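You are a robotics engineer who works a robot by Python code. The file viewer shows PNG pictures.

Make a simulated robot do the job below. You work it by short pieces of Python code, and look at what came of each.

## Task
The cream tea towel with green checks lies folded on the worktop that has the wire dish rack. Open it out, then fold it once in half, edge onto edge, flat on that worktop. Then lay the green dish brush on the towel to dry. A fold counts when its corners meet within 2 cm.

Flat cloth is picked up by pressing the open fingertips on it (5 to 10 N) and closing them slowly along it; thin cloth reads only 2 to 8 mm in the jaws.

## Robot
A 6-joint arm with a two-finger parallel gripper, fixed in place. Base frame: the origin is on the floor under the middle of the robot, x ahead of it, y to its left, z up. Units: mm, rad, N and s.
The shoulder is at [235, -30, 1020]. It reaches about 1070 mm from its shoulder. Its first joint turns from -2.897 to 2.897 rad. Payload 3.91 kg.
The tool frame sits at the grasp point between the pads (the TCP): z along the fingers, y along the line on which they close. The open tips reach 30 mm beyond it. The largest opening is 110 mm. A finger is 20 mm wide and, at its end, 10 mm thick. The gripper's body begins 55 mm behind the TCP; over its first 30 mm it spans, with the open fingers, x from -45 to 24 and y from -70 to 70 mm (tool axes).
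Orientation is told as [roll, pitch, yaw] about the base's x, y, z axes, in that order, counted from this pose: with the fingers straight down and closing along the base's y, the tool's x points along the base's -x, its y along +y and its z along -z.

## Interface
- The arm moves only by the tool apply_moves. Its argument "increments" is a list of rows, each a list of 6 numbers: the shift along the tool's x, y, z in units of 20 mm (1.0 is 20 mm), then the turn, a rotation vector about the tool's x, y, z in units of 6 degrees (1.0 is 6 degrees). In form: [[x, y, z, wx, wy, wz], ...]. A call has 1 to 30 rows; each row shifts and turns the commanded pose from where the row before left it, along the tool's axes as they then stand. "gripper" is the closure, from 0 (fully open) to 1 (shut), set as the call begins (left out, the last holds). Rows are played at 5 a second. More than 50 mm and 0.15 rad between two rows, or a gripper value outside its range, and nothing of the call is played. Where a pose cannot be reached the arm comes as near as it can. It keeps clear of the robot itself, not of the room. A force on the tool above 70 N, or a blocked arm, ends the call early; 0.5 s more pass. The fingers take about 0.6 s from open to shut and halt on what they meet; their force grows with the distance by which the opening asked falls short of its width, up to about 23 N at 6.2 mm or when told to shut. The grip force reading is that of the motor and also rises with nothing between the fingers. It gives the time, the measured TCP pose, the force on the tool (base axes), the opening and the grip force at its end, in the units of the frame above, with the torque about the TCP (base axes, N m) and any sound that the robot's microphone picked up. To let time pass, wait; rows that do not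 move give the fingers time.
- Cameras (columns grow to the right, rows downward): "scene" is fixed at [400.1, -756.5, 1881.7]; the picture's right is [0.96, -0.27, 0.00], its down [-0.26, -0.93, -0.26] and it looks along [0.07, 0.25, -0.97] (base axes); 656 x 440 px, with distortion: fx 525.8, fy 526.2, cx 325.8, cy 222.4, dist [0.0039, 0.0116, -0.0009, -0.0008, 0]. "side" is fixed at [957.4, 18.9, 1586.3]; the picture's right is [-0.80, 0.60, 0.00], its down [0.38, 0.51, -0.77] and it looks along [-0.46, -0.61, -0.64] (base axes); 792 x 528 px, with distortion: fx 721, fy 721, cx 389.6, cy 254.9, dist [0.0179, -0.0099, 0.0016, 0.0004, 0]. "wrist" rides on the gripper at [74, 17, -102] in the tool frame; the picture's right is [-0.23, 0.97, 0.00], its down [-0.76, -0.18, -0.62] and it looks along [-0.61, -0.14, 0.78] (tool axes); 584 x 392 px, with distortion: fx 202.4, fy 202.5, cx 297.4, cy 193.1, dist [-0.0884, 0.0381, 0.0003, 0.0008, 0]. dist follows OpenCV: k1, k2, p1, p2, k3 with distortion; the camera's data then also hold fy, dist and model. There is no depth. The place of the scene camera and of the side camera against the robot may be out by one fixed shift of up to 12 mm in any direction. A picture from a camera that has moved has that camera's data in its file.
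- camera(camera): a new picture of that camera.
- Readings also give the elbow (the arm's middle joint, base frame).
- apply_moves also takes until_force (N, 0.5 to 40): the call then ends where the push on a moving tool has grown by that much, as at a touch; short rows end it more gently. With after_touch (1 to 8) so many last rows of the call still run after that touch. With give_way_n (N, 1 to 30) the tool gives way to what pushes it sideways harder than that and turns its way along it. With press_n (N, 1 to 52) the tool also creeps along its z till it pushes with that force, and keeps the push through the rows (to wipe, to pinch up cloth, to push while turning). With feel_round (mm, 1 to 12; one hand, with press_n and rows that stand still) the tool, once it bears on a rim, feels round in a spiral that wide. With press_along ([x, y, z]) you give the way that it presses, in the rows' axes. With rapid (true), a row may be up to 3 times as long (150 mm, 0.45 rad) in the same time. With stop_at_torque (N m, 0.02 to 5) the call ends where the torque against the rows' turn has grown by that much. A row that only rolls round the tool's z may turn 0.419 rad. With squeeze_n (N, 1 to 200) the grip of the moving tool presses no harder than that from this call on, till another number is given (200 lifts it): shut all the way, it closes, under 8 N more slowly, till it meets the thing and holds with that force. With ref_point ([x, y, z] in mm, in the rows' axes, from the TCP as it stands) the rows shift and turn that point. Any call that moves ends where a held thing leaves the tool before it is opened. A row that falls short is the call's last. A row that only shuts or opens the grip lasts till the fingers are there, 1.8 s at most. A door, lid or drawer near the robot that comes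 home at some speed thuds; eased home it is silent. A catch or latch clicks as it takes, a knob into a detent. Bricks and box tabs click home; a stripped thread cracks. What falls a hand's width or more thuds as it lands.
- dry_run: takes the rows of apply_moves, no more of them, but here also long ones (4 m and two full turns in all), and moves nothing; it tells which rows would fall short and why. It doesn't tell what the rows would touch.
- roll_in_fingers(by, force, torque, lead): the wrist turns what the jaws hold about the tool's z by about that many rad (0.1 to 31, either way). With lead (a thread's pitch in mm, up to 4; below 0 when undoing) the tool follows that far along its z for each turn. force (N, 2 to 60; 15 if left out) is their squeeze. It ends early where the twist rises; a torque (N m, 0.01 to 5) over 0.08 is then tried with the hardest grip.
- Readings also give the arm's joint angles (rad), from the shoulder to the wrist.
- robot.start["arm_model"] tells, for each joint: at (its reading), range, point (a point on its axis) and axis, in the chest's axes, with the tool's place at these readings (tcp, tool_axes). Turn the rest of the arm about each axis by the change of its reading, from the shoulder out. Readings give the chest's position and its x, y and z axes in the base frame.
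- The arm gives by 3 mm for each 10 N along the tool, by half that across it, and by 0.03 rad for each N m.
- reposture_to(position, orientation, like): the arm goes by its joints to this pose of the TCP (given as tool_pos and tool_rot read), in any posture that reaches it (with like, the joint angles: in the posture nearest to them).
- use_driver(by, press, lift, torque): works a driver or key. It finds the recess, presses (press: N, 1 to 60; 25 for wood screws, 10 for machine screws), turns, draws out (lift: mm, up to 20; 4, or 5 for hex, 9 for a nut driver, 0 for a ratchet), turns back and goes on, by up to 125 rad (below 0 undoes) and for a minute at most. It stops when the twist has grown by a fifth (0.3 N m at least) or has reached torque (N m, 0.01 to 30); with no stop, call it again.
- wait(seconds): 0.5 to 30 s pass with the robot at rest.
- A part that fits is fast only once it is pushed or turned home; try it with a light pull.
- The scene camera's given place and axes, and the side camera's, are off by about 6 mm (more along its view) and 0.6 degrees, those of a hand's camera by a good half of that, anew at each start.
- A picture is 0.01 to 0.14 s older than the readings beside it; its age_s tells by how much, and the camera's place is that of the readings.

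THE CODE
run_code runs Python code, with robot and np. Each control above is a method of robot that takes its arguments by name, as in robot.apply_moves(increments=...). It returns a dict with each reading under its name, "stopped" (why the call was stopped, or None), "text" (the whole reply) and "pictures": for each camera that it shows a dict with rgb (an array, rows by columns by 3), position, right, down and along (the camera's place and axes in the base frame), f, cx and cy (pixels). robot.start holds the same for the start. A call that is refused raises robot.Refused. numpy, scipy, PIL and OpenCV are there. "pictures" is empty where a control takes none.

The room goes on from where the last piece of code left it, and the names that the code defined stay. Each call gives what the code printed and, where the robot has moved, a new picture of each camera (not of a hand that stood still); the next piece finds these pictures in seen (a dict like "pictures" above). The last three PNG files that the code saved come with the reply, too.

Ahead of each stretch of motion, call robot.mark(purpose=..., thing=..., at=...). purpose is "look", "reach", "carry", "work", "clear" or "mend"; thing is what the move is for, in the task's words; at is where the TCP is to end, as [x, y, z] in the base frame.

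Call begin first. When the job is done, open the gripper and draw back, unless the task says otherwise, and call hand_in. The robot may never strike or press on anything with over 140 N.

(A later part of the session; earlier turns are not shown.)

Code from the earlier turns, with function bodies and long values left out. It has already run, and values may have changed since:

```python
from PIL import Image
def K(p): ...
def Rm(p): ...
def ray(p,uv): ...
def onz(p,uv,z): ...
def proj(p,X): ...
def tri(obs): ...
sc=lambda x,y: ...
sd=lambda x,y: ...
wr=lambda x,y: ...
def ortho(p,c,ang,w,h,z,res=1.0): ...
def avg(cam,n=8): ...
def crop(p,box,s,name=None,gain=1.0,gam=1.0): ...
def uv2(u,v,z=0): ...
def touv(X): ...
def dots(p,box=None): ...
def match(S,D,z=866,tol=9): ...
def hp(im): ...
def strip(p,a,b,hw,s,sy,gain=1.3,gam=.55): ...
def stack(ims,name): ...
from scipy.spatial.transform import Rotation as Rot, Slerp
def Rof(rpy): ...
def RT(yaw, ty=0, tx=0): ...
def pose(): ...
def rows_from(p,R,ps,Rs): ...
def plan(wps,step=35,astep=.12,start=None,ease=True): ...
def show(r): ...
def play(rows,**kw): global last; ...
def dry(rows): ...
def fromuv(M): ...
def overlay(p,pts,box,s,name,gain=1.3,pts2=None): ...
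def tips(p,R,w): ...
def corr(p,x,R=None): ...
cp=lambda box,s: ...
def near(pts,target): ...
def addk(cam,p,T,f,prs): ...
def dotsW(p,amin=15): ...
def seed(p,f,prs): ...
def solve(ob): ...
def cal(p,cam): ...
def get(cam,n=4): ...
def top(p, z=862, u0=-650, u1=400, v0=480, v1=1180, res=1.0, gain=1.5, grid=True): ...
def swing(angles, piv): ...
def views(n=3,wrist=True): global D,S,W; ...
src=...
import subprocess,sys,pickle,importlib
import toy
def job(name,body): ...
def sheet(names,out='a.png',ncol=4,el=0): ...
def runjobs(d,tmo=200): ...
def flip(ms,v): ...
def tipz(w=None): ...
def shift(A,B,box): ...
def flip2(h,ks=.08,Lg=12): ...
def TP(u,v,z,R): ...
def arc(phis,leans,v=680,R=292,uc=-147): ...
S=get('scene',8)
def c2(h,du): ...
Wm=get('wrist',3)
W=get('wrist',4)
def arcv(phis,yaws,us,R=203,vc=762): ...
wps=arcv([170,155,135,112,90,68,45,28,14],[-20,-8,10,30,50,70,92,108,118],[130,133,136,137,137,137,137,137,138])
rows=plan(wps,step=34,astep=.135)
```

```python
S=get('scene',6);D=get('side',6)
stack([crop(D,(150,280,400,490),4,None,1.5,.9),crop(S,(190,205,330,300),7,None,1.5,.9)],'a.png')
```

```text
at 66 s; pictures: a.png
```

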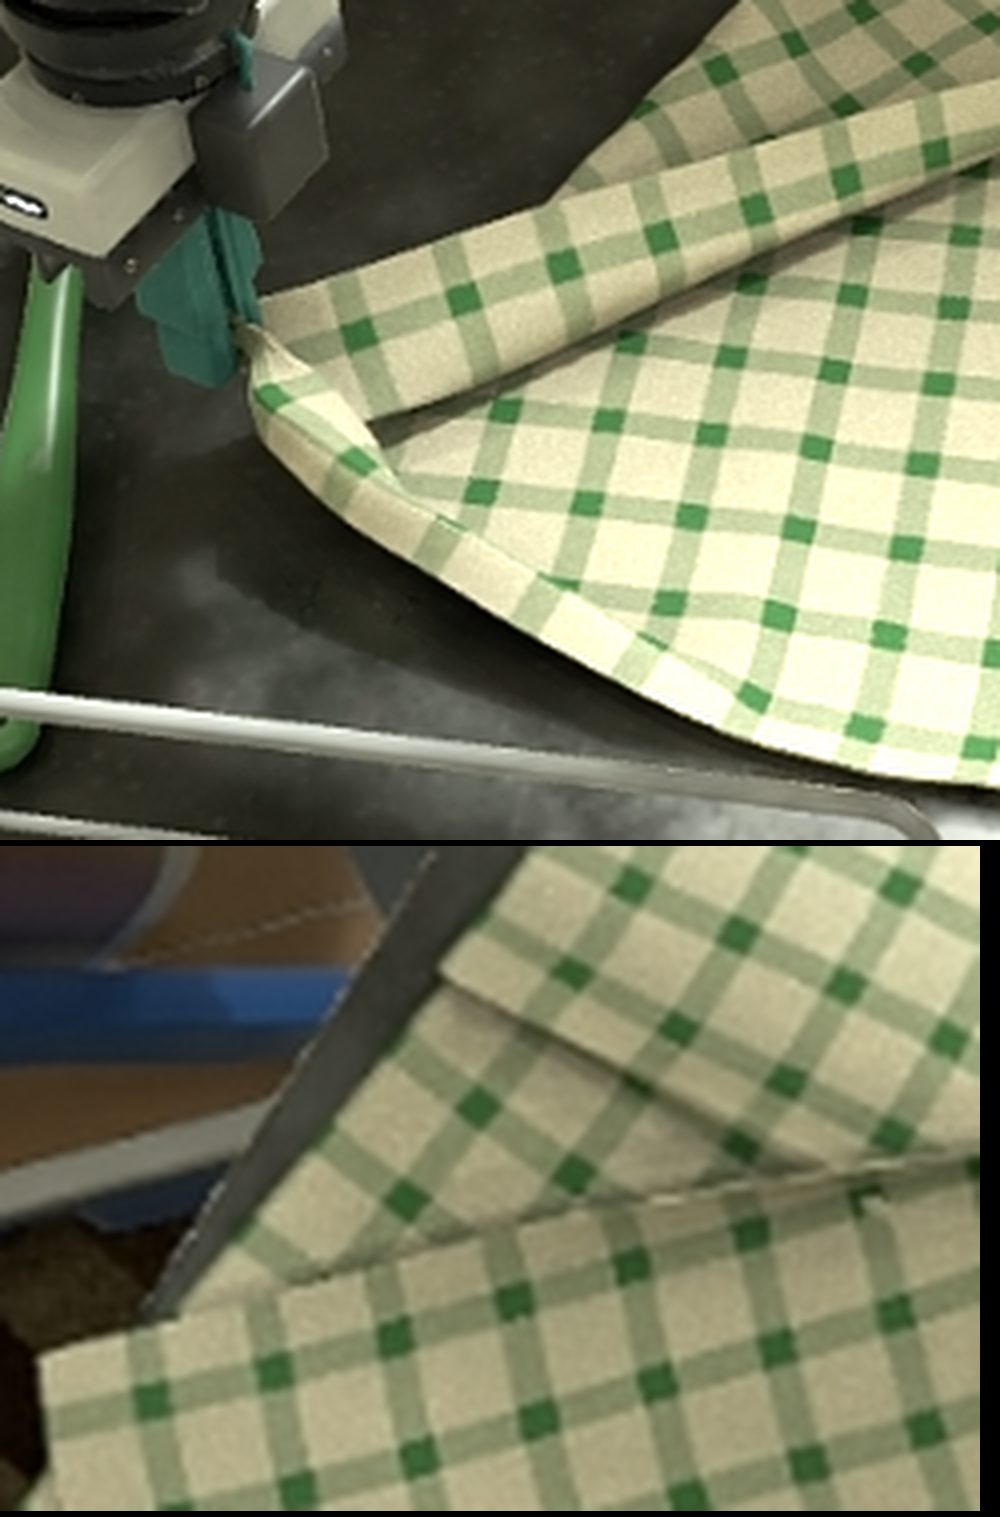

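```python
play(plan([TP(150,968,885,RT(118)),TP(155,969,872,RT(118))],step=16))
robot.mark(purpose='clear',thing='tea towel',at=uv2(90,860,1010).tolist())
play([[0]*6,[0,0,-.15,0,0,0],[0,0,-.4,0,0,0]],gripper=1-26/110,squeeze_n=200)
play(plan([TP(158,965,935,RT(112)),TP(90,860,985,RT(80))],step=35,astep=.13))
views()
stack([top(S,862,-560,340,490,1080)],'a.png')
```

```text
t 67.6 uvz [153.3  969.44 901.7 ] rot [  0.11  -0.11 117.91] F [0.4, 0.0, -0.1] T [-0.02, 0.01, -0.08] w 2.5 ff 23.1 stop None q [0.773, 0.937, 0.0, 1.044, -0.002, 1.162, -2.829]
t 69.1 uvz [154.57 969.16 914.5 ] rot [  0.11  -0.11 117.91] F [-1.0, -0.2, -0.9] T [0.0, -0.01, -0.03] w 25.9 ff 0.0 stop None q [0.773, 0.925, 0.0, 1.037, -0.002, 1.18, -2.829]
t 71.2 uvz [  88.95  858.43 1013.4 ] rot [-0.11  0.   79.98] F [-0.5, 0.2, 0.5] T [0.01, -0.01, -0.01] w 25.9 ff 0.0 stop None q [0.869, 0.569, 0.0, 1.431, 0.002, 1.141, -2.267]
at 71 s; pictures: scene, wrist, side, a.png
```

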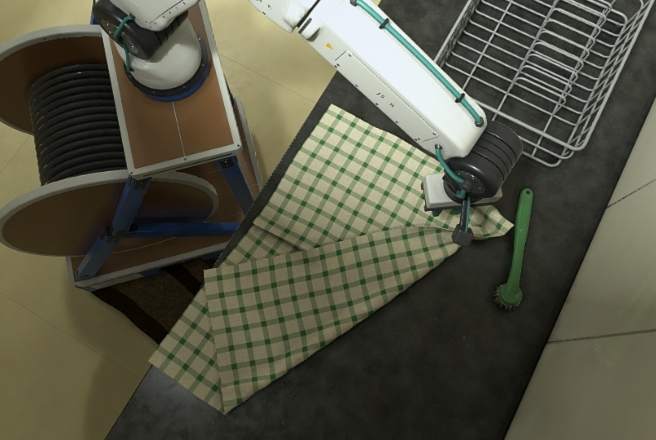

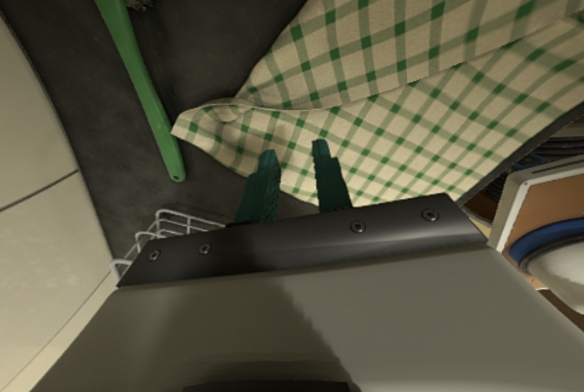

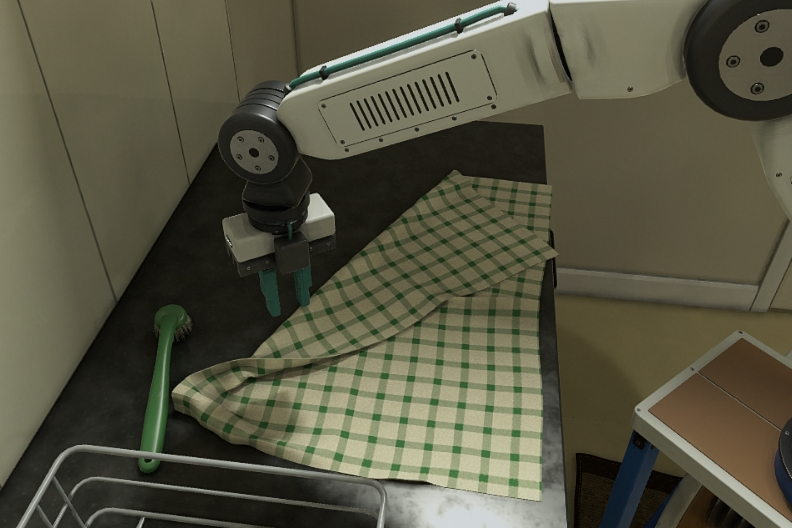

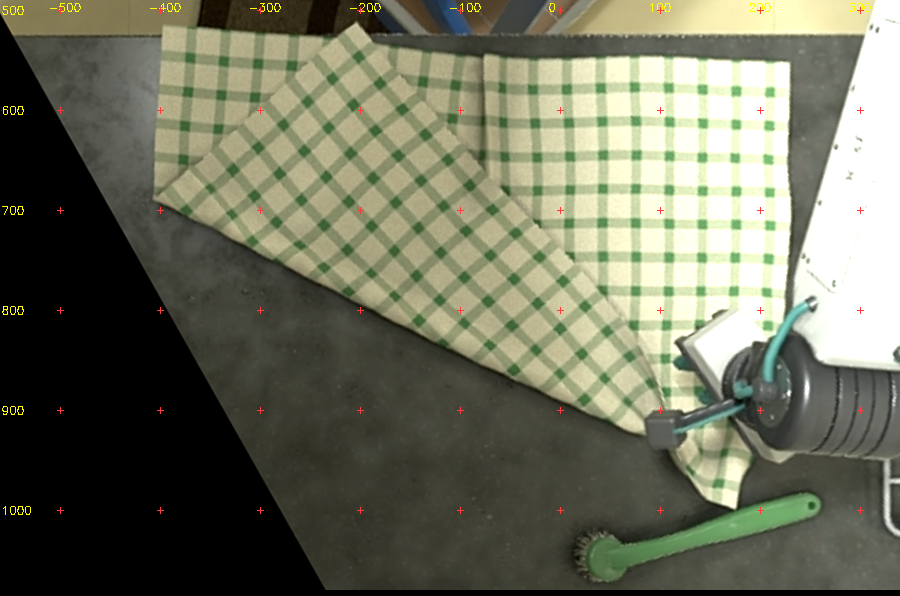

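```python
robot.mark(purpose='reach',thing='tea towel',at=uv2(-203,519,889).tolist())
rows=plan([TP(-100,650,965,RT(5)),TP(-190,535,910,RT(-40,-5)),TP(-203,519,880,RT(-45,-6))],step=36,astep=.135);dry(rows)
play(rows,gripper=1-56/110)
W=get('wrist',8);print(tipz())
stack([top(W,860,-290,-120,485,590,res=.16,gain=1.3)],'a.png')
```

```text
every row is in reach
t 75.5 uvz [-202.16  513.43  912.7 ] rot [ -0.11  -5.96 -45.03] F [0.3, -1.0, 0.0] T [-0.01, -0.01, 0.02] w 55.8 ff 0.1 stop None q [1.634, 0.274, 0.0, 2.178, 0.133, 0.621, -0.953]
[[-232.12  516.52  882.92]
 [-172.32  516.57  882.8 ]]
at 75 s; pictures: scene, wrist, side, a.png
```

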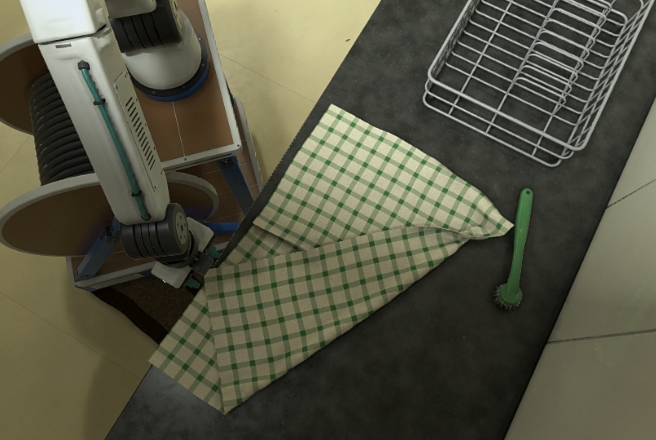

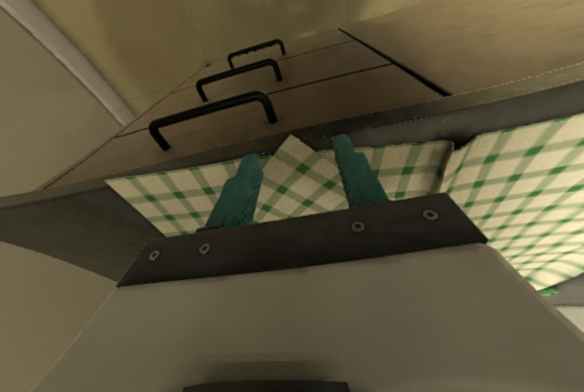

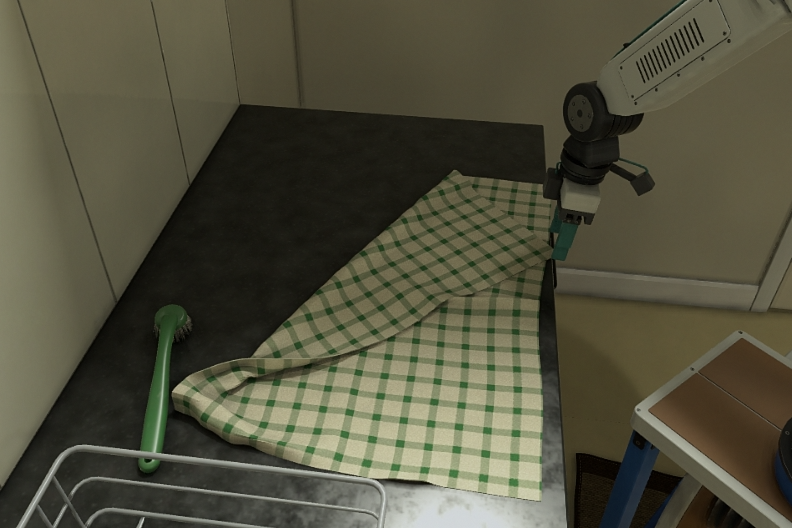

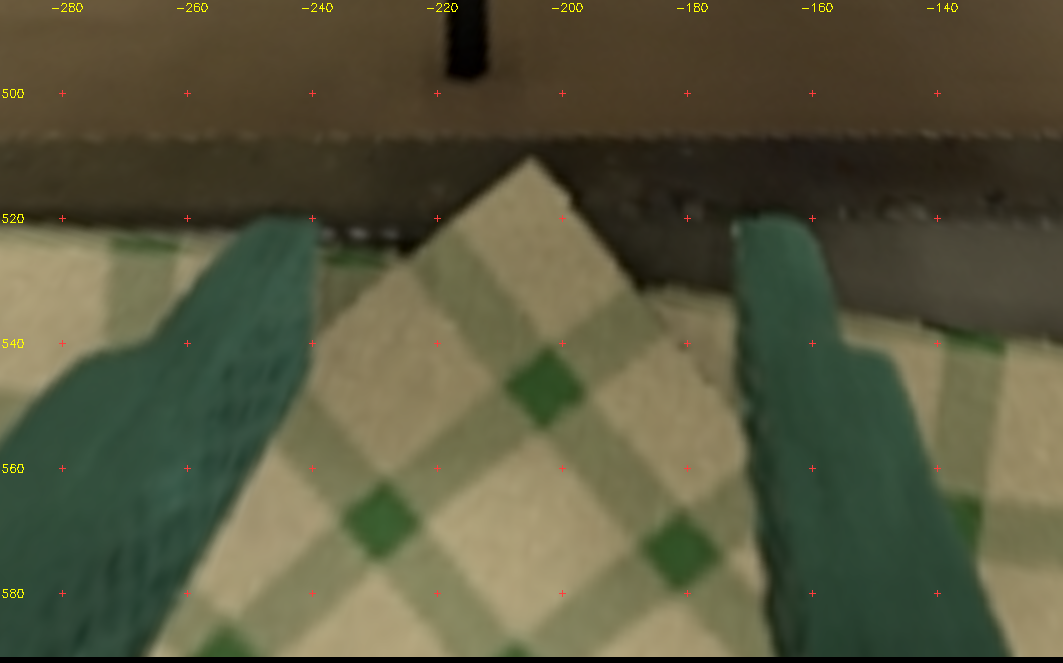

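```python
play(plan([TP(-205,517.5,866,RT(-52,-5))],step=10,ease=False),gripper=1-50/110);print(tipz())
W=get('wrist',4);a=top(W,860,-270,-140,490,560,res=.14,gain=1.3)
play([[0,0,.08,0,0,0]]*2+[[0,0,.05,0,0,0]]*8,until_force=1.5);print(tipz())
W=get('wrist',6)
stack([a,top(W,859,-270,-140,490,560,res=.14,gain=1.3)],'a.png')
```

```text
t 76.4 uvz [-204.92  518.45  896.4 ] rot [  0.    -5.04 -51.74] F [-0.2, 0.4, -0.5] T [0.03, 0.0, -0.01] w 49.7 ff 0.0 stop None q [1.623, 0.314, 0.0, 2.171, 0.105, 0.595, -0.803]
[[-231.89  517.92  866.52]
 [-178.56  524.22  866.52]]
t 78.3 uvz [-205.06  518.59  890.9 ] rot [ -0.11  -5.04 -51.74] F [0.1, -0.2, 1.2] T [-0.01, 0.02, -0.01] w 49.7 ff 0.2 stop stopped in row 7: the force on the tool changed by as much as was asked; the commanded pose now lies on the row's line, as far along as the tool got q [1.621, 0.326, 0.0, 2.171, 0.106, 0.581, -0.805]
[[-232.09  518.05  861.07]
 [-178.77  524.36  860.96]]
at 78 s; pictures: scene, wrist, side, a.png
```

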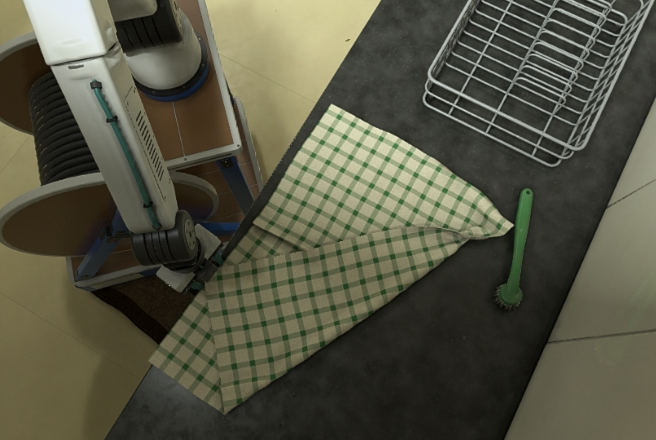

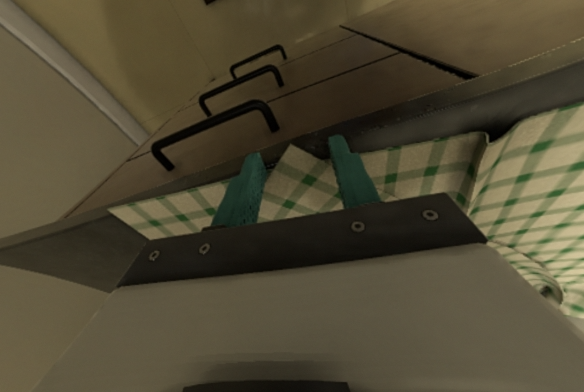

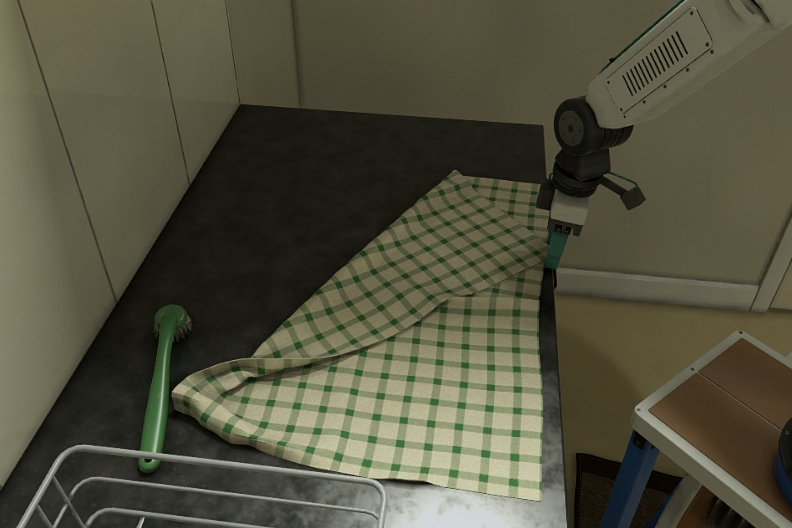

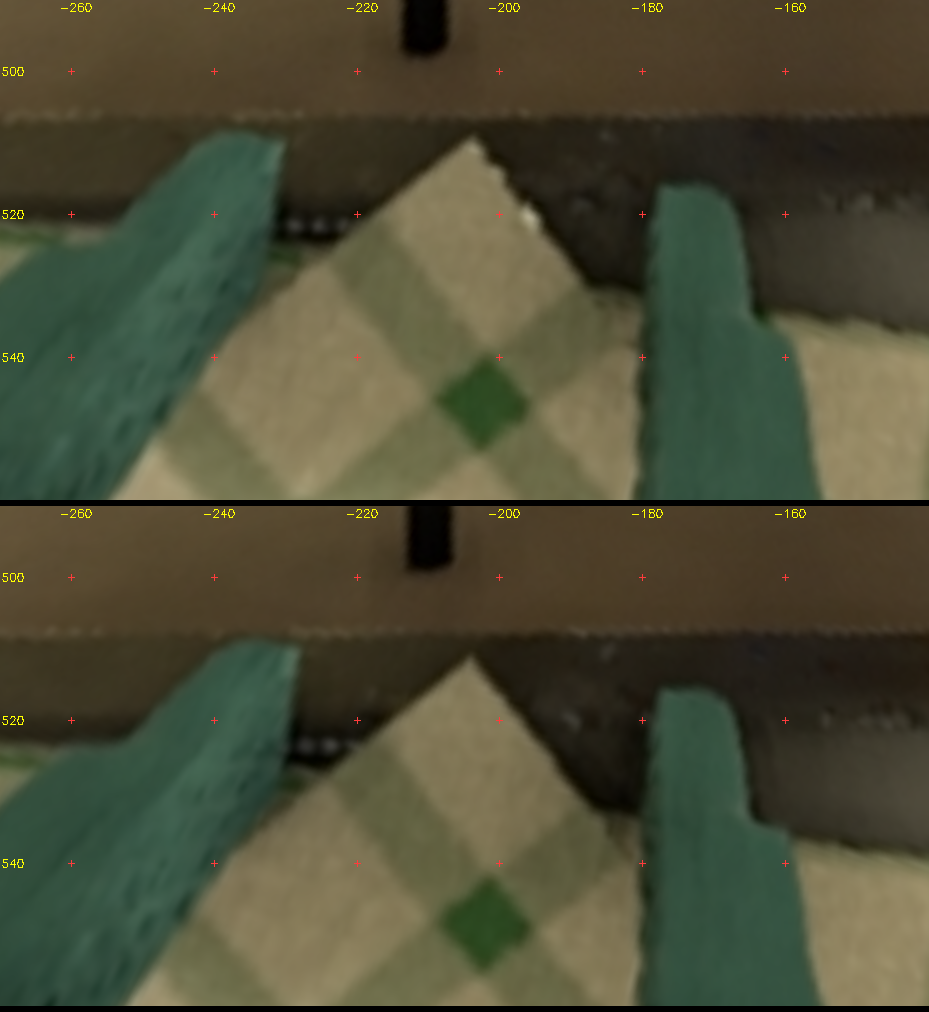

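```python
play([[0,0,-.2,0,0,0],[.24,0,-.02,0,0,0],[0,0,.1,0,0,0]]);print(tipz())
play([[0,0,.05,0,0,0]]*9,until_force=1.5);print(tipz())
W=get('wrist',6)
stack([top(W,859,-270,-140,490,560,res=.14,gain=1.3)],'a.png')
```

```text
t 79.3 uvz [-203.01  514.    894.7 ] rot [  0.    -5.04 -51.74] F [-0.3, -0.4, 0.8] T [0.01, 0.0, -0.03] w 49.7 ff 0.0 stop None q [1.628, 0.314, 0.0, 2.18, 0.106, 0.586, -0.812]
[[-229.98  513.46  864.82]
 [-176.66  519.76  864.82]]
t 81.0 uvz [-204.28  513.57  888.6 ] rot [  0.    -5.04 -51.74] F [-0.3, 0.9, 0.8] T [0.06, -0.02, 0.04] w 49.7 ff 0.0 stop stopped in row 6: the force on the tool changed by as much as was asked; the commanded pose now lies on the row's line, as far along as the tool got q [1.63, 0.321, 0.0, 2.182, 0.11, 0.578, -0.815]
[[-231.26  513.04  858.72]
 [-177.93  519.34  858.72]]
at 81 s; pictures: scene, wrist, side, a.png
```

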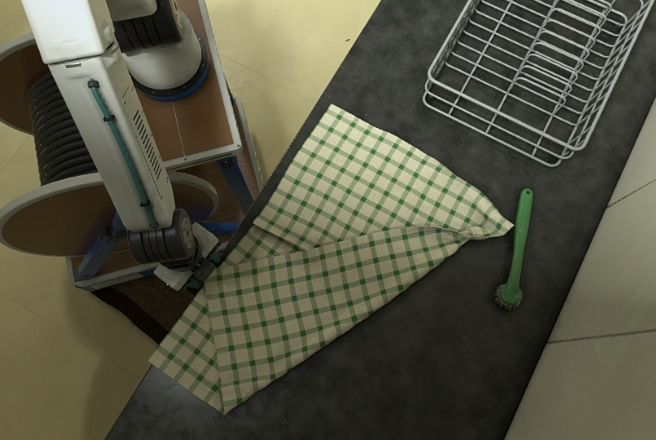

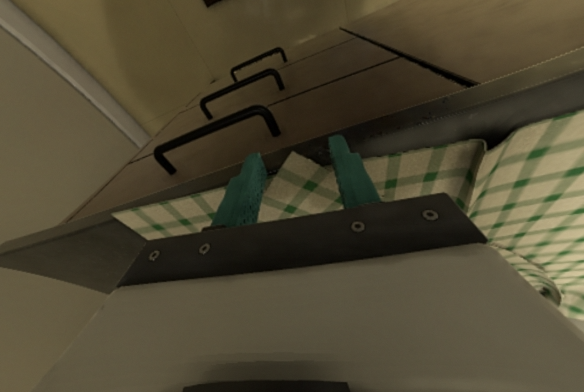

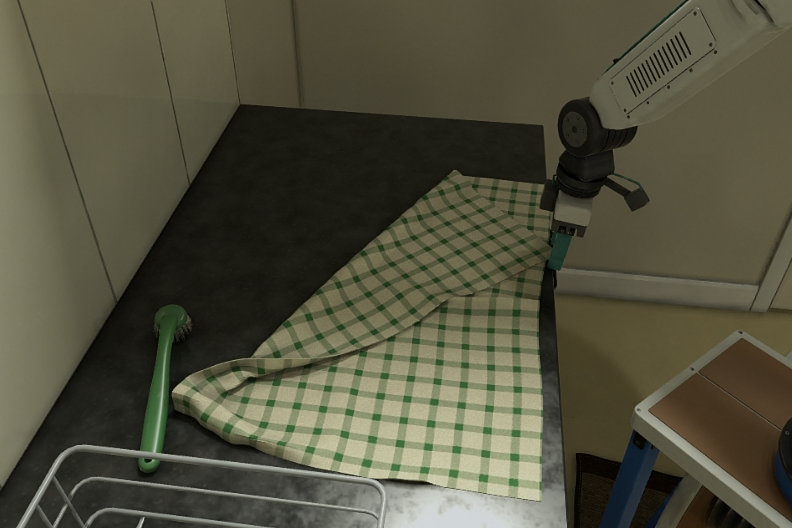

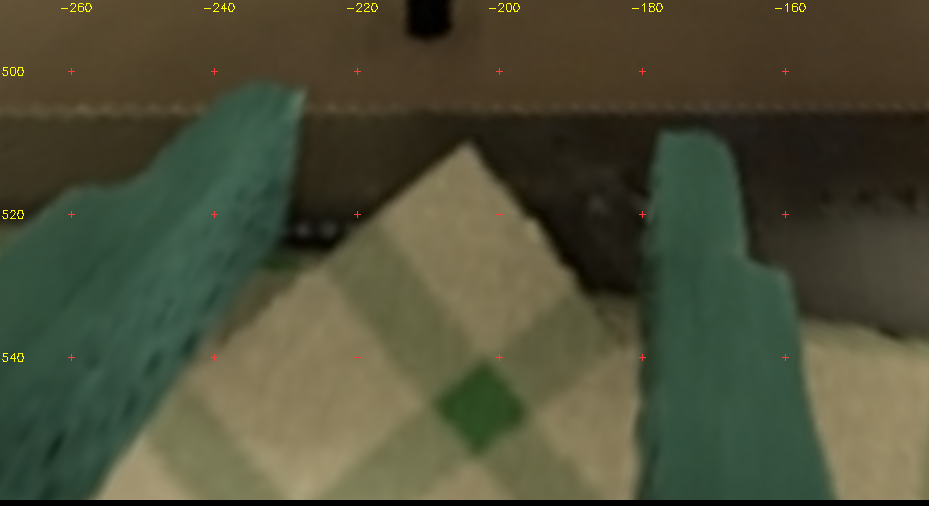

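```python
play(np.zeros((2,6)),gripper=1-16/110,squeeze_n=6)
Wm=get('wrist',3)
play(np.zeros((3,6)),gripper=1,squeeze_n=20);print(tipz())
W=get('wrist',4)
Image.fromarray(np.hstack([crop(Wm,(235,110,355,222),5.5,None,1.7,.9),crop(W,(235,110,355,222),5.5,None,1.7,.9)])).save('a.png')
```

```text
t 83.9 uvz [-204.64  513.64  888.4 ] rot [  0.11  -4.93 -51.74] F [0.3, 0.8, 0.7] T [0.01, 0.0, -0.02] w 14.4 ff 0.0 stop None q [1.63, 0.323, 0.0, 2.18, 0.11, 0.581, -0.817]
t 85.5 uvz [-204.14  513.71  888.4 ] rot [  0.29  -4.76 -51.74] F [-0.4, -0.3, 0.8] T [0.04, -0.05, -0.02] w 1.2 ff 23.1 stop None q [1.63, 0.323, 0.0, 2.18, 0.11, 0.581, -0.817]
[[-206.87  515.9   858.49]
 [-201.7   516.5   858.52]]
at 86 s; pictures: scene, wrist, side, a.png
```

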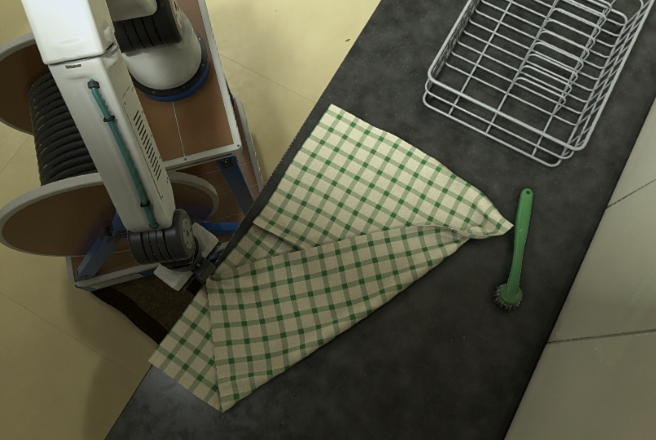

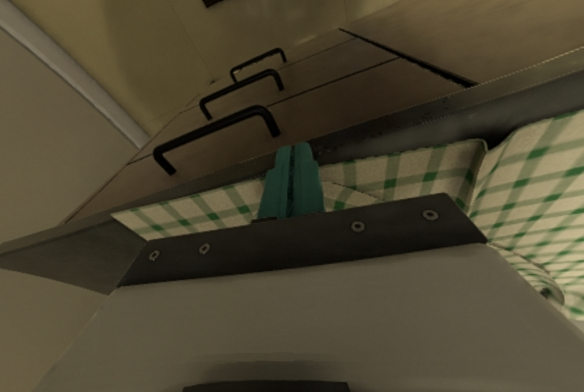

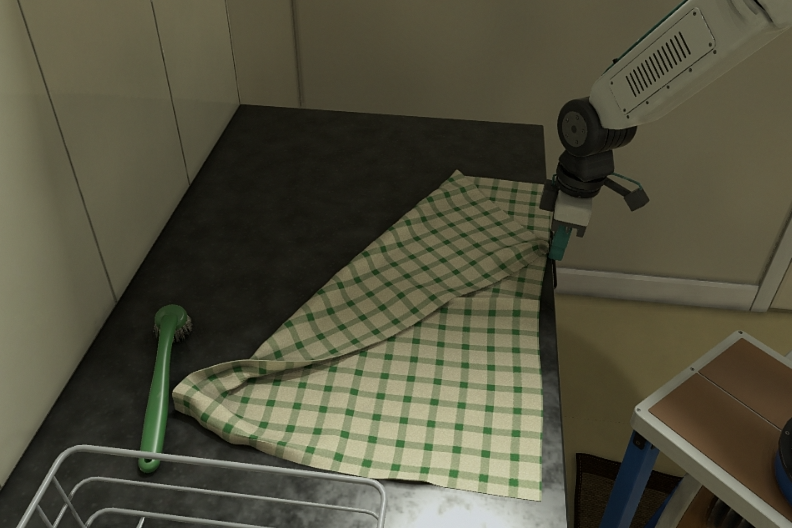

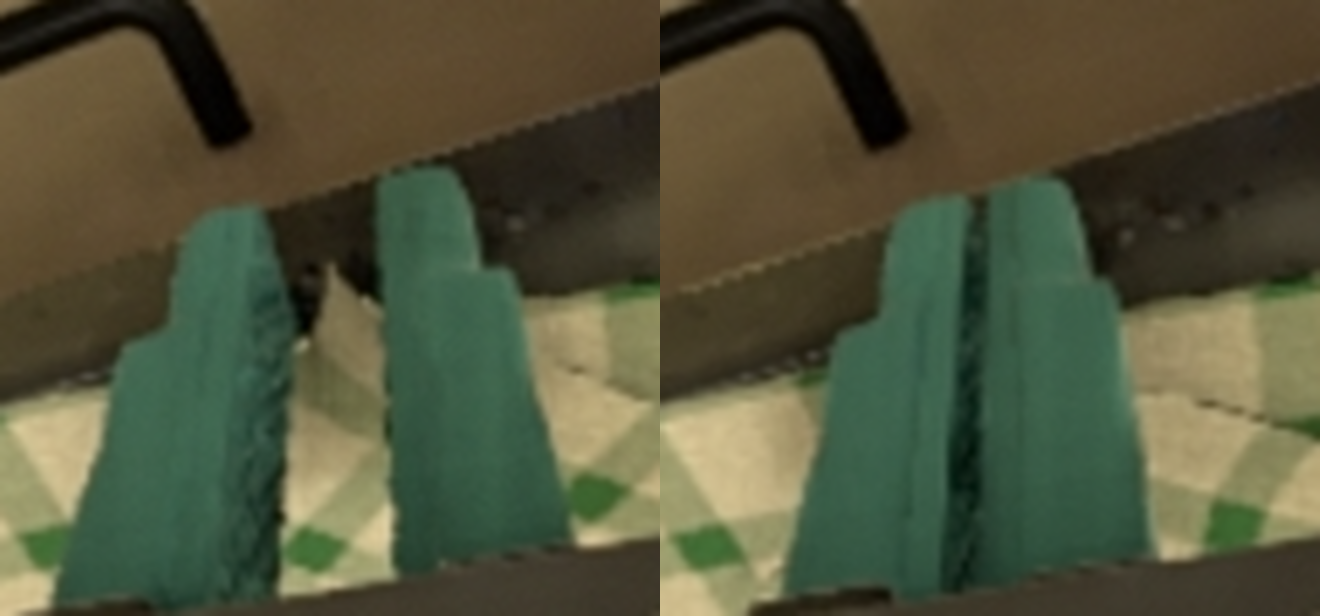

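```python
FOOT=np.array([-318.,735]);DIRF=np.array([-.468,.884])
def arc3(phis,Rs,leans,yaws):
    return [TP(*(FOOT+DIRF*r*np.cos(np.radians(f))),860+r*np.sin(np.radians(f)),RT(y,-l)) for f,r,l,y in zip(phis,Rs,leans,yaws)]
robot.mark(purpose='work',thing='tea towel',at=TP(-425,935,872,RT(-70,-30))[0].tolist())
play(plan(arc3([174,165,152],[245,243,241],[5,6,7],[-52,-53,-55]),step=24))
views()
crop(D,(400,110,640,330),4,'a.png',1.5,.9);
```

```text
t 87.4 uvz [-216.16  544.12 1005.3 ] rot [ -0.11  -6.88 -55.12] F [1.1, 0.0, 0.5] T [0.02, -0.01, 0.01] w 1.2 ff 22.9 stop None q [1.604, 0.185, 0.0, 2.037, 0.096, 0.824, -0.705]
at 88 s; pictures: scene, wrist, side, a.png
```

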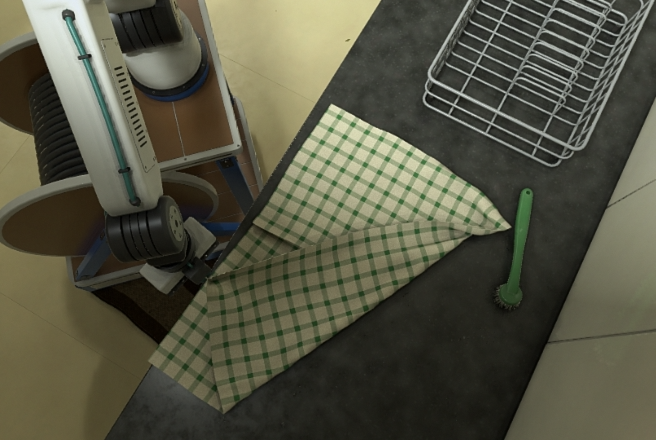

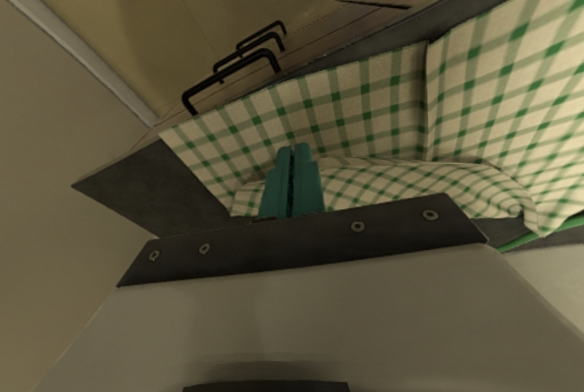

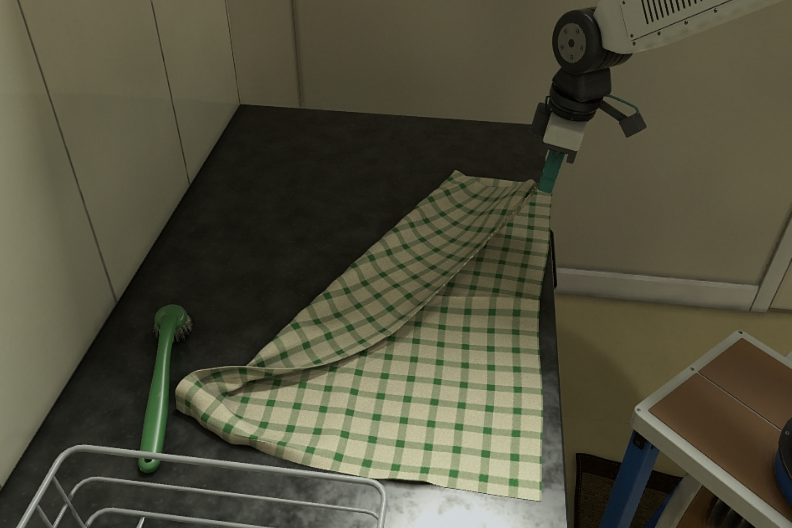

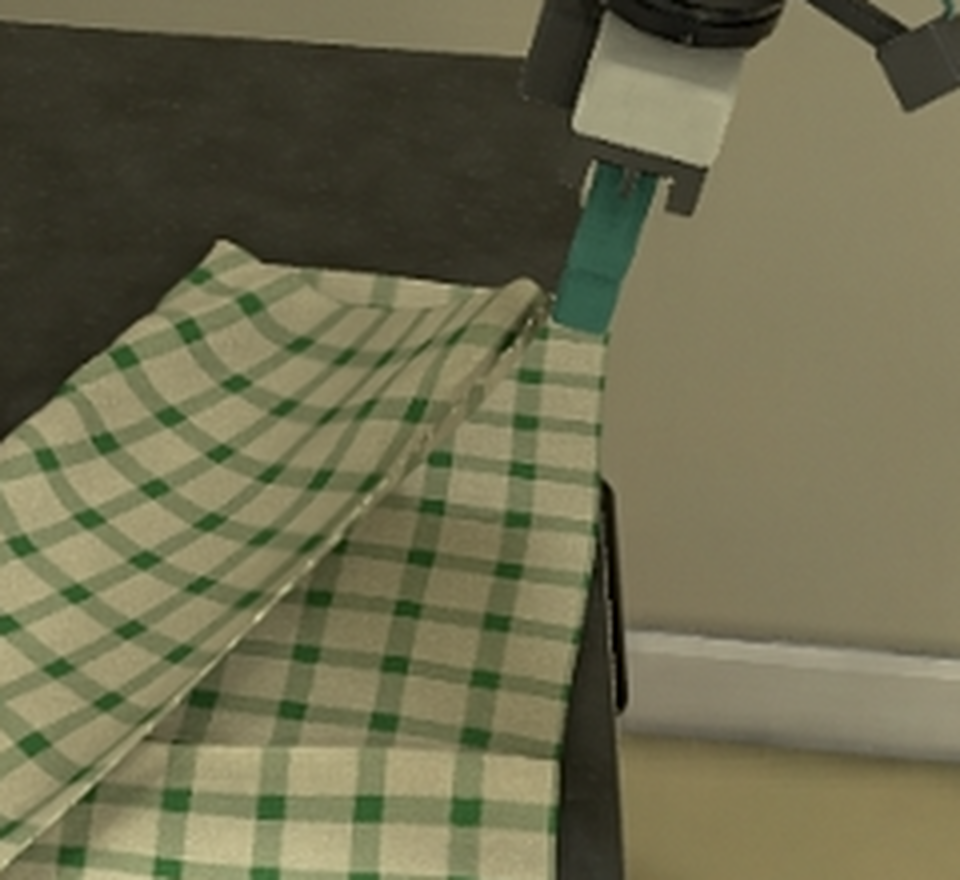

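```python
def RL(yaw,lean,d):
    # fingers leaned by 'lean' deg so that they point toward the (u,v) direction d
    dd=uv2(*d);dd/=np.linalg.norm(dd);ax=np.cross([0,0,-1.],dd)
    return Rot.from_rotvec(ax*np.radians(lean)).as_matrix()@RT(yaw)
DR=(-.6,.8)
def a3(f,r,l,y,du=0): return TP(*(FOOT+DIRF*r*np.cos(np.radians(f))+[du,du*.5]),860+r*np.sin(np.radians(f)),RL(y,l,DR))
wps=[a3(135,241,9,-62),a3(112,242,13,-74),a3(90,244,18,-86),a3(66,249,25,-100,-2),a3(44,257,32,-112,-4),a3(24,268,38,-122,-7),a3(10,276,41,-127,-9)]
rows=plan(wps,step=36);print(len(rows));dry(rows)
play(rows)
views()
stack([top(D,862,-560,340,490,1080)],'a.png')
```

```text
19
every row is in reach
t 92.1 uvz [-444.13  954.66  929.9 ] rot [  31.74  -27.79 -134.87] F [-0.1, -0.5, 0.0] T [0.01, 0.01, 0.0] w 1.2 ff 23.4 stop None q [1.442, 1.136, 0.0, 0.714, 0.016, 0.571, 0.763]
at 93 s; pictures: scene, wrist, side, a.png
```

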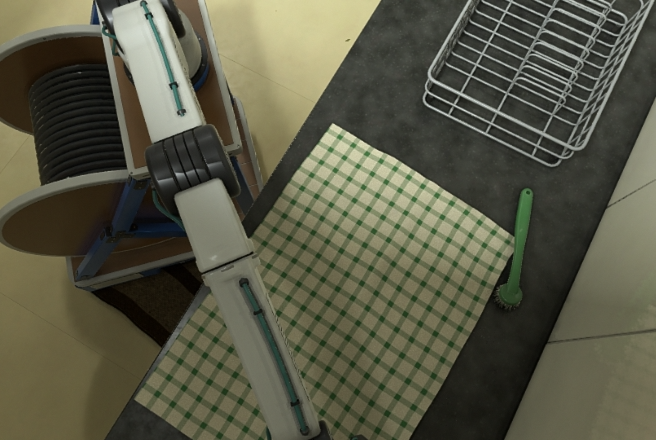

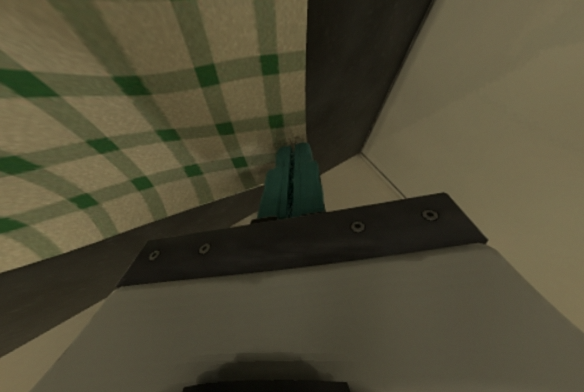

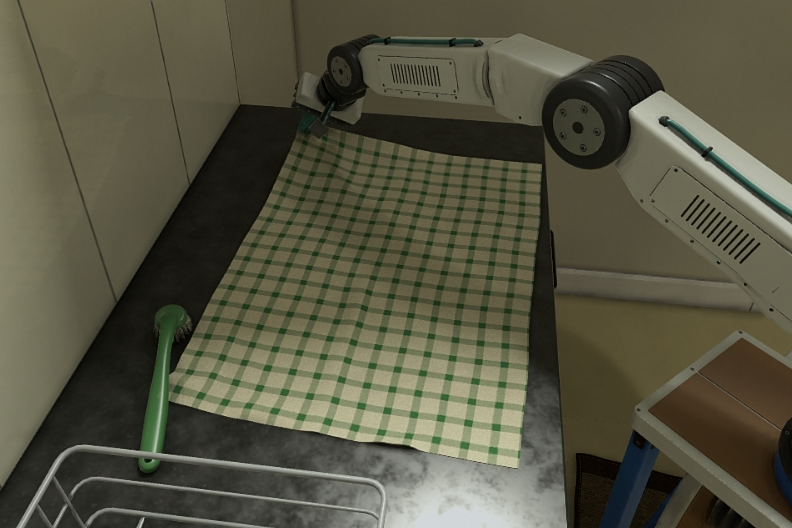

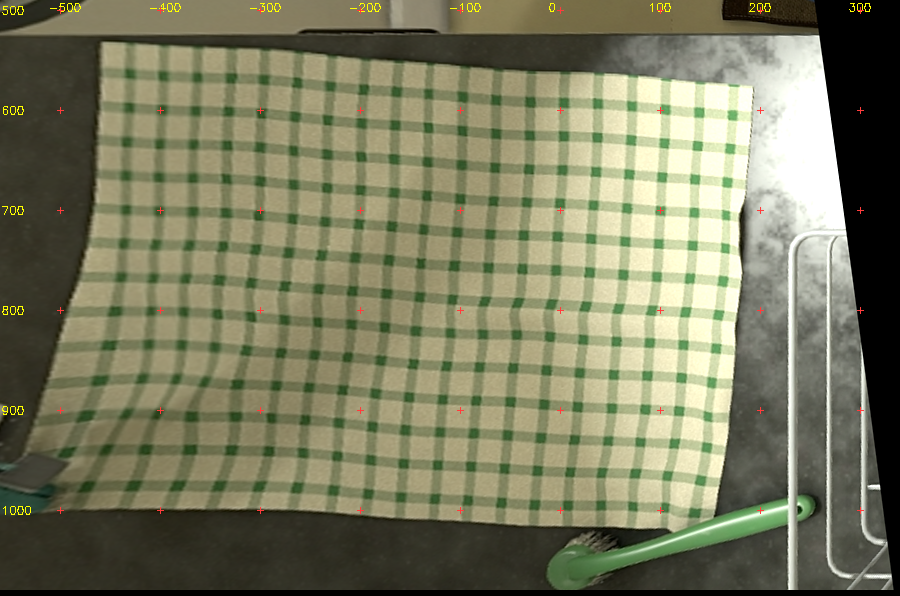

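```python
Re=RL(-127,41,DR)
play(plan([TP(-461,974,876,Re)],step=14))
robot.mark(purpose='clear',thing='tea towel',at=uv2(-400,880,990).tolist())
play([[0]*6,[0,0,-.1,0,0,0]],gripper=1-24/110,squeeze_n=200)
play(plan([TP(-460,972,915,Re),TP(-420,905,965,RL(-115,30,DR))],step=28))
views(6)
stack([top(D,860,-560,340,490,1080),top(S,860,-560,340,490,1080)],'a.png')
```

```text
t 94.0 uvz [-447.88  958.7   901.  ] rot [  31.74  -27.79 -135.33] F [-0.3, 0.1, 0.6] T [-0.04, 0.04, 0.02] w 1.2 ff 22.7 stop None q [1.442, 1.189, 0.0, 0.681, 0.005, 0.553, 0.777]
t 95.0 uvz [-447.88  955.87  902.  ] rot [  31.74  -27.79 -135.33] F [0.3, -0.6, -0.1] T [-0.03, -0.01, 0.0] w 24.2 ff 0.1 stop None q [1.443, 1.18, 0.0, 0.693, 0.005, 0.55, 0.777]
t 96.9 uvz [-411.32  893.85  991.1 ] rot [  17.65  -24.81 -119.23] F [0.8, -0.6, -0.4] T [0.01, -0.01, 0.01] w 24.2 ff 0.0 stop None q [1.456, 0.937, 0.0, 0.901, 0.019, 0.778, 0.546]
at 97 s; pictures: scene, wrist, side, a.png
```

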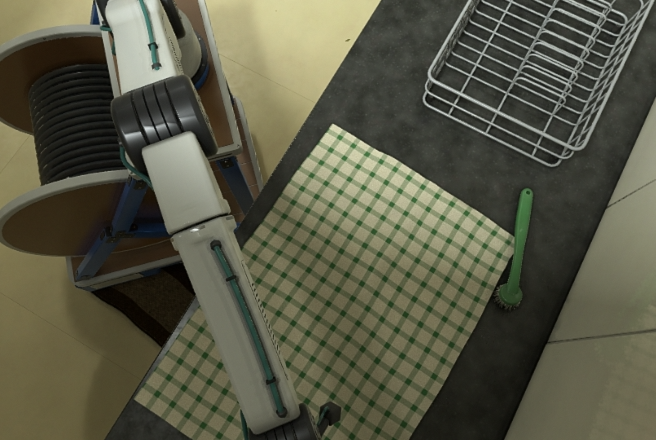

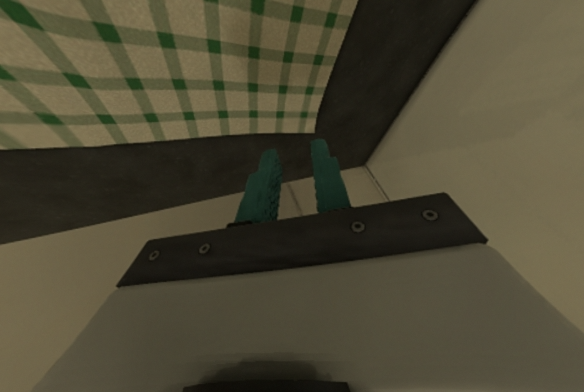

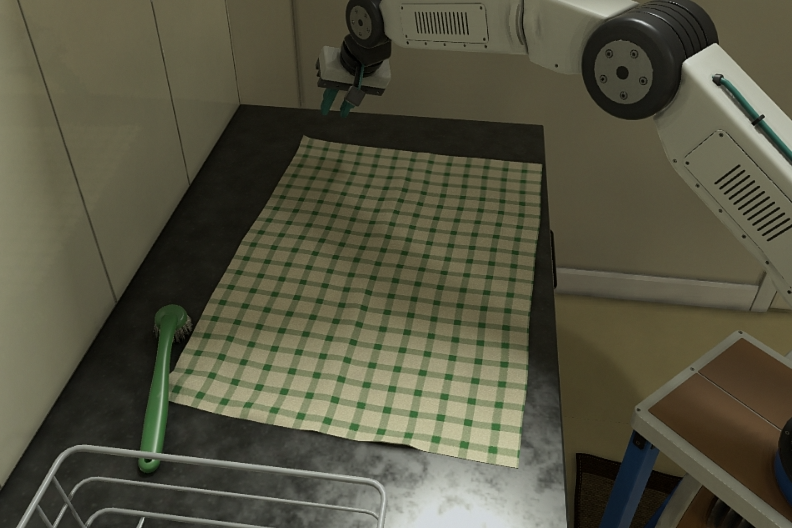

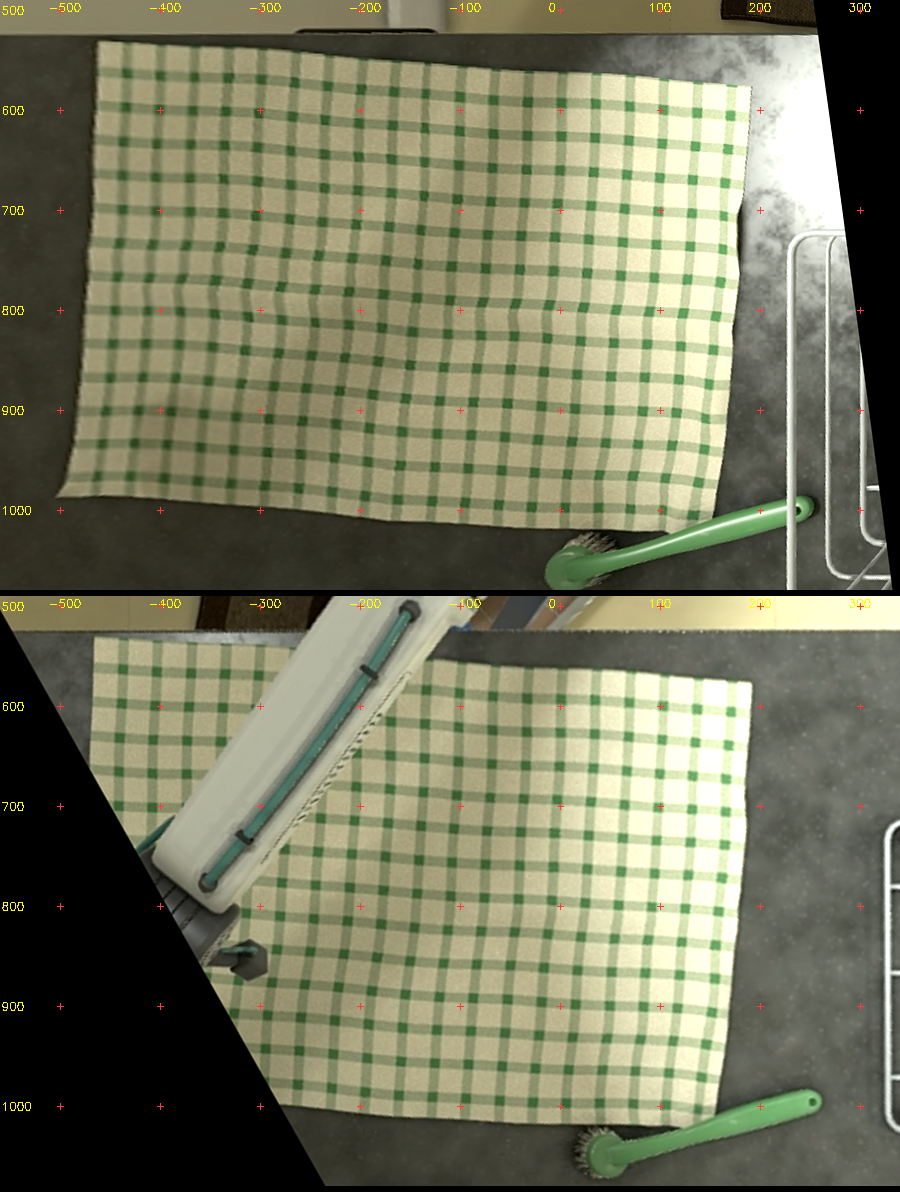

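```python
S=get('scene',10);D=get('side',10)
def heights(S,D,z=863,tol=14):
    a=dotsW(S,50);b=dotsW(D,50)
    A=np.array([onz(S,q,z) for q in a]);B=np.array([onz(D,q,z) for q in b]);res=[]
    for i in range(len(A)):
        d=np.linalg.norm(B-A[i],axis=1);j=d.argmin()
        if d[j]<tol:
            X,e=tri([(S,a[i]),(D,b[j])])
            if e[0]<1.2: res.append(touv(X))
    return np.array(res)
H=heights(S,D);print(len(H),np.percentile(H[:,2],[1,10,50,90,99,100]));print(H[H[:,2]>865])
stack([np.hstack([crop(S,(470,205,545,280),7,None,1.4,.9),crop(D,(135,345,210,420),7,None,1.5,.9)]),np.hstack([crop(D,(280,115,355,175),7,None,1.9,.9),crop(W,(270,90,345,150),7,None,2,.9)])],'a.png')
```

```text
202 [856.97 858.16 859.93 861.73 864.37 865.72]
[[152.44 871.95 865.2 ]
 [149.29 905.65 865.72]]
at 97 s; pictures: a.png
```

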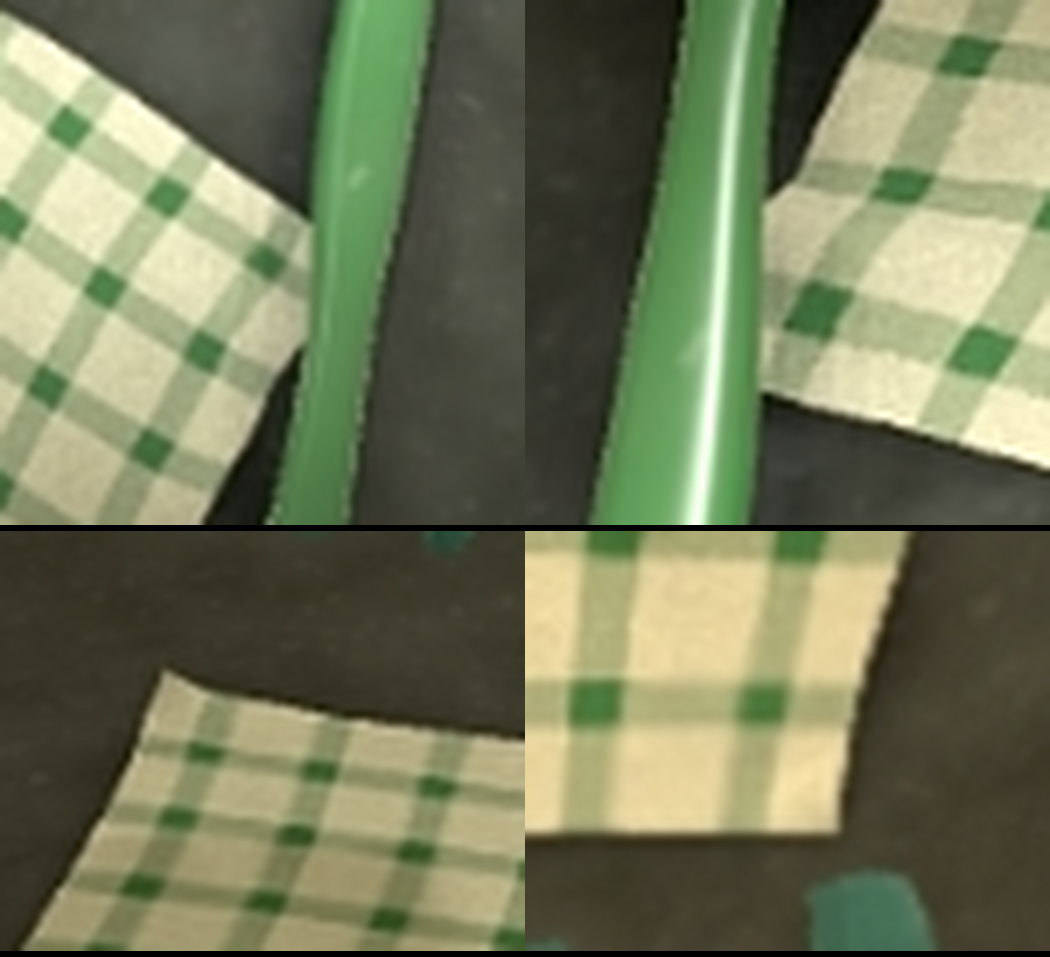

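```python
open('toy.py','w').write(src.replace('LX,LY=670.,468.','LX,LY=657.,456.'));importlib.reload(toy)
def rep(mc,Lg,ks):
    w=[(u,762+203*np.cos(np.radians(f)),5+203*np.sin(np.radians(f))) for f,u in zip([155,135,112,90,68,45,28,14],[133,136,137,137,137,137,137,138])]+[(155,969,12)]
    return f'c=Cloth(strip((-130,762)),ks={ks},Lg={Lg},mc={mc},mt=.38);c.run(.4)\nc.move([(282,205)],{[tuple(map(float,a)) for a in w]},speed=170,snaps=1)'
runjobs({'s1':rep(.7,12,.08),'s2':rep(1.2,12,.08)});runjobs({'s3':rep(1.2,16,.08),'s4':rep(1.2,12,.01)})
def cor(c): return [c.x[i] for i in (toy.idx[-1,0],toy.idx[-1,-1],toy.idx[0,-1],toy.idx[0,0])]
ims=[]
for n in ('s1','s2','s3','s4'):
    c=pickle.load(open(n+'.pk','rb'));print(n,np.round(np.array(cor(c))[:,:2]).tolist());ims.append(toy.draw(c.x))
Image.fromarray(np.hstack(ims)).save('a.png')
```

```text
Traceback (most recent call last):
  File "code50", line 2, in <module>
    open('toy.py','w').write(src.replace('LX,LY=670.,468.','LX,LY=657.,456.'));importlib.reload(toy)
                                                                               ~~~~~~~~~~~~~~~~^^^^^
ImportError: module toy not in sys.modules
at 97 s; pictures: none, as the robot has not moved
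```

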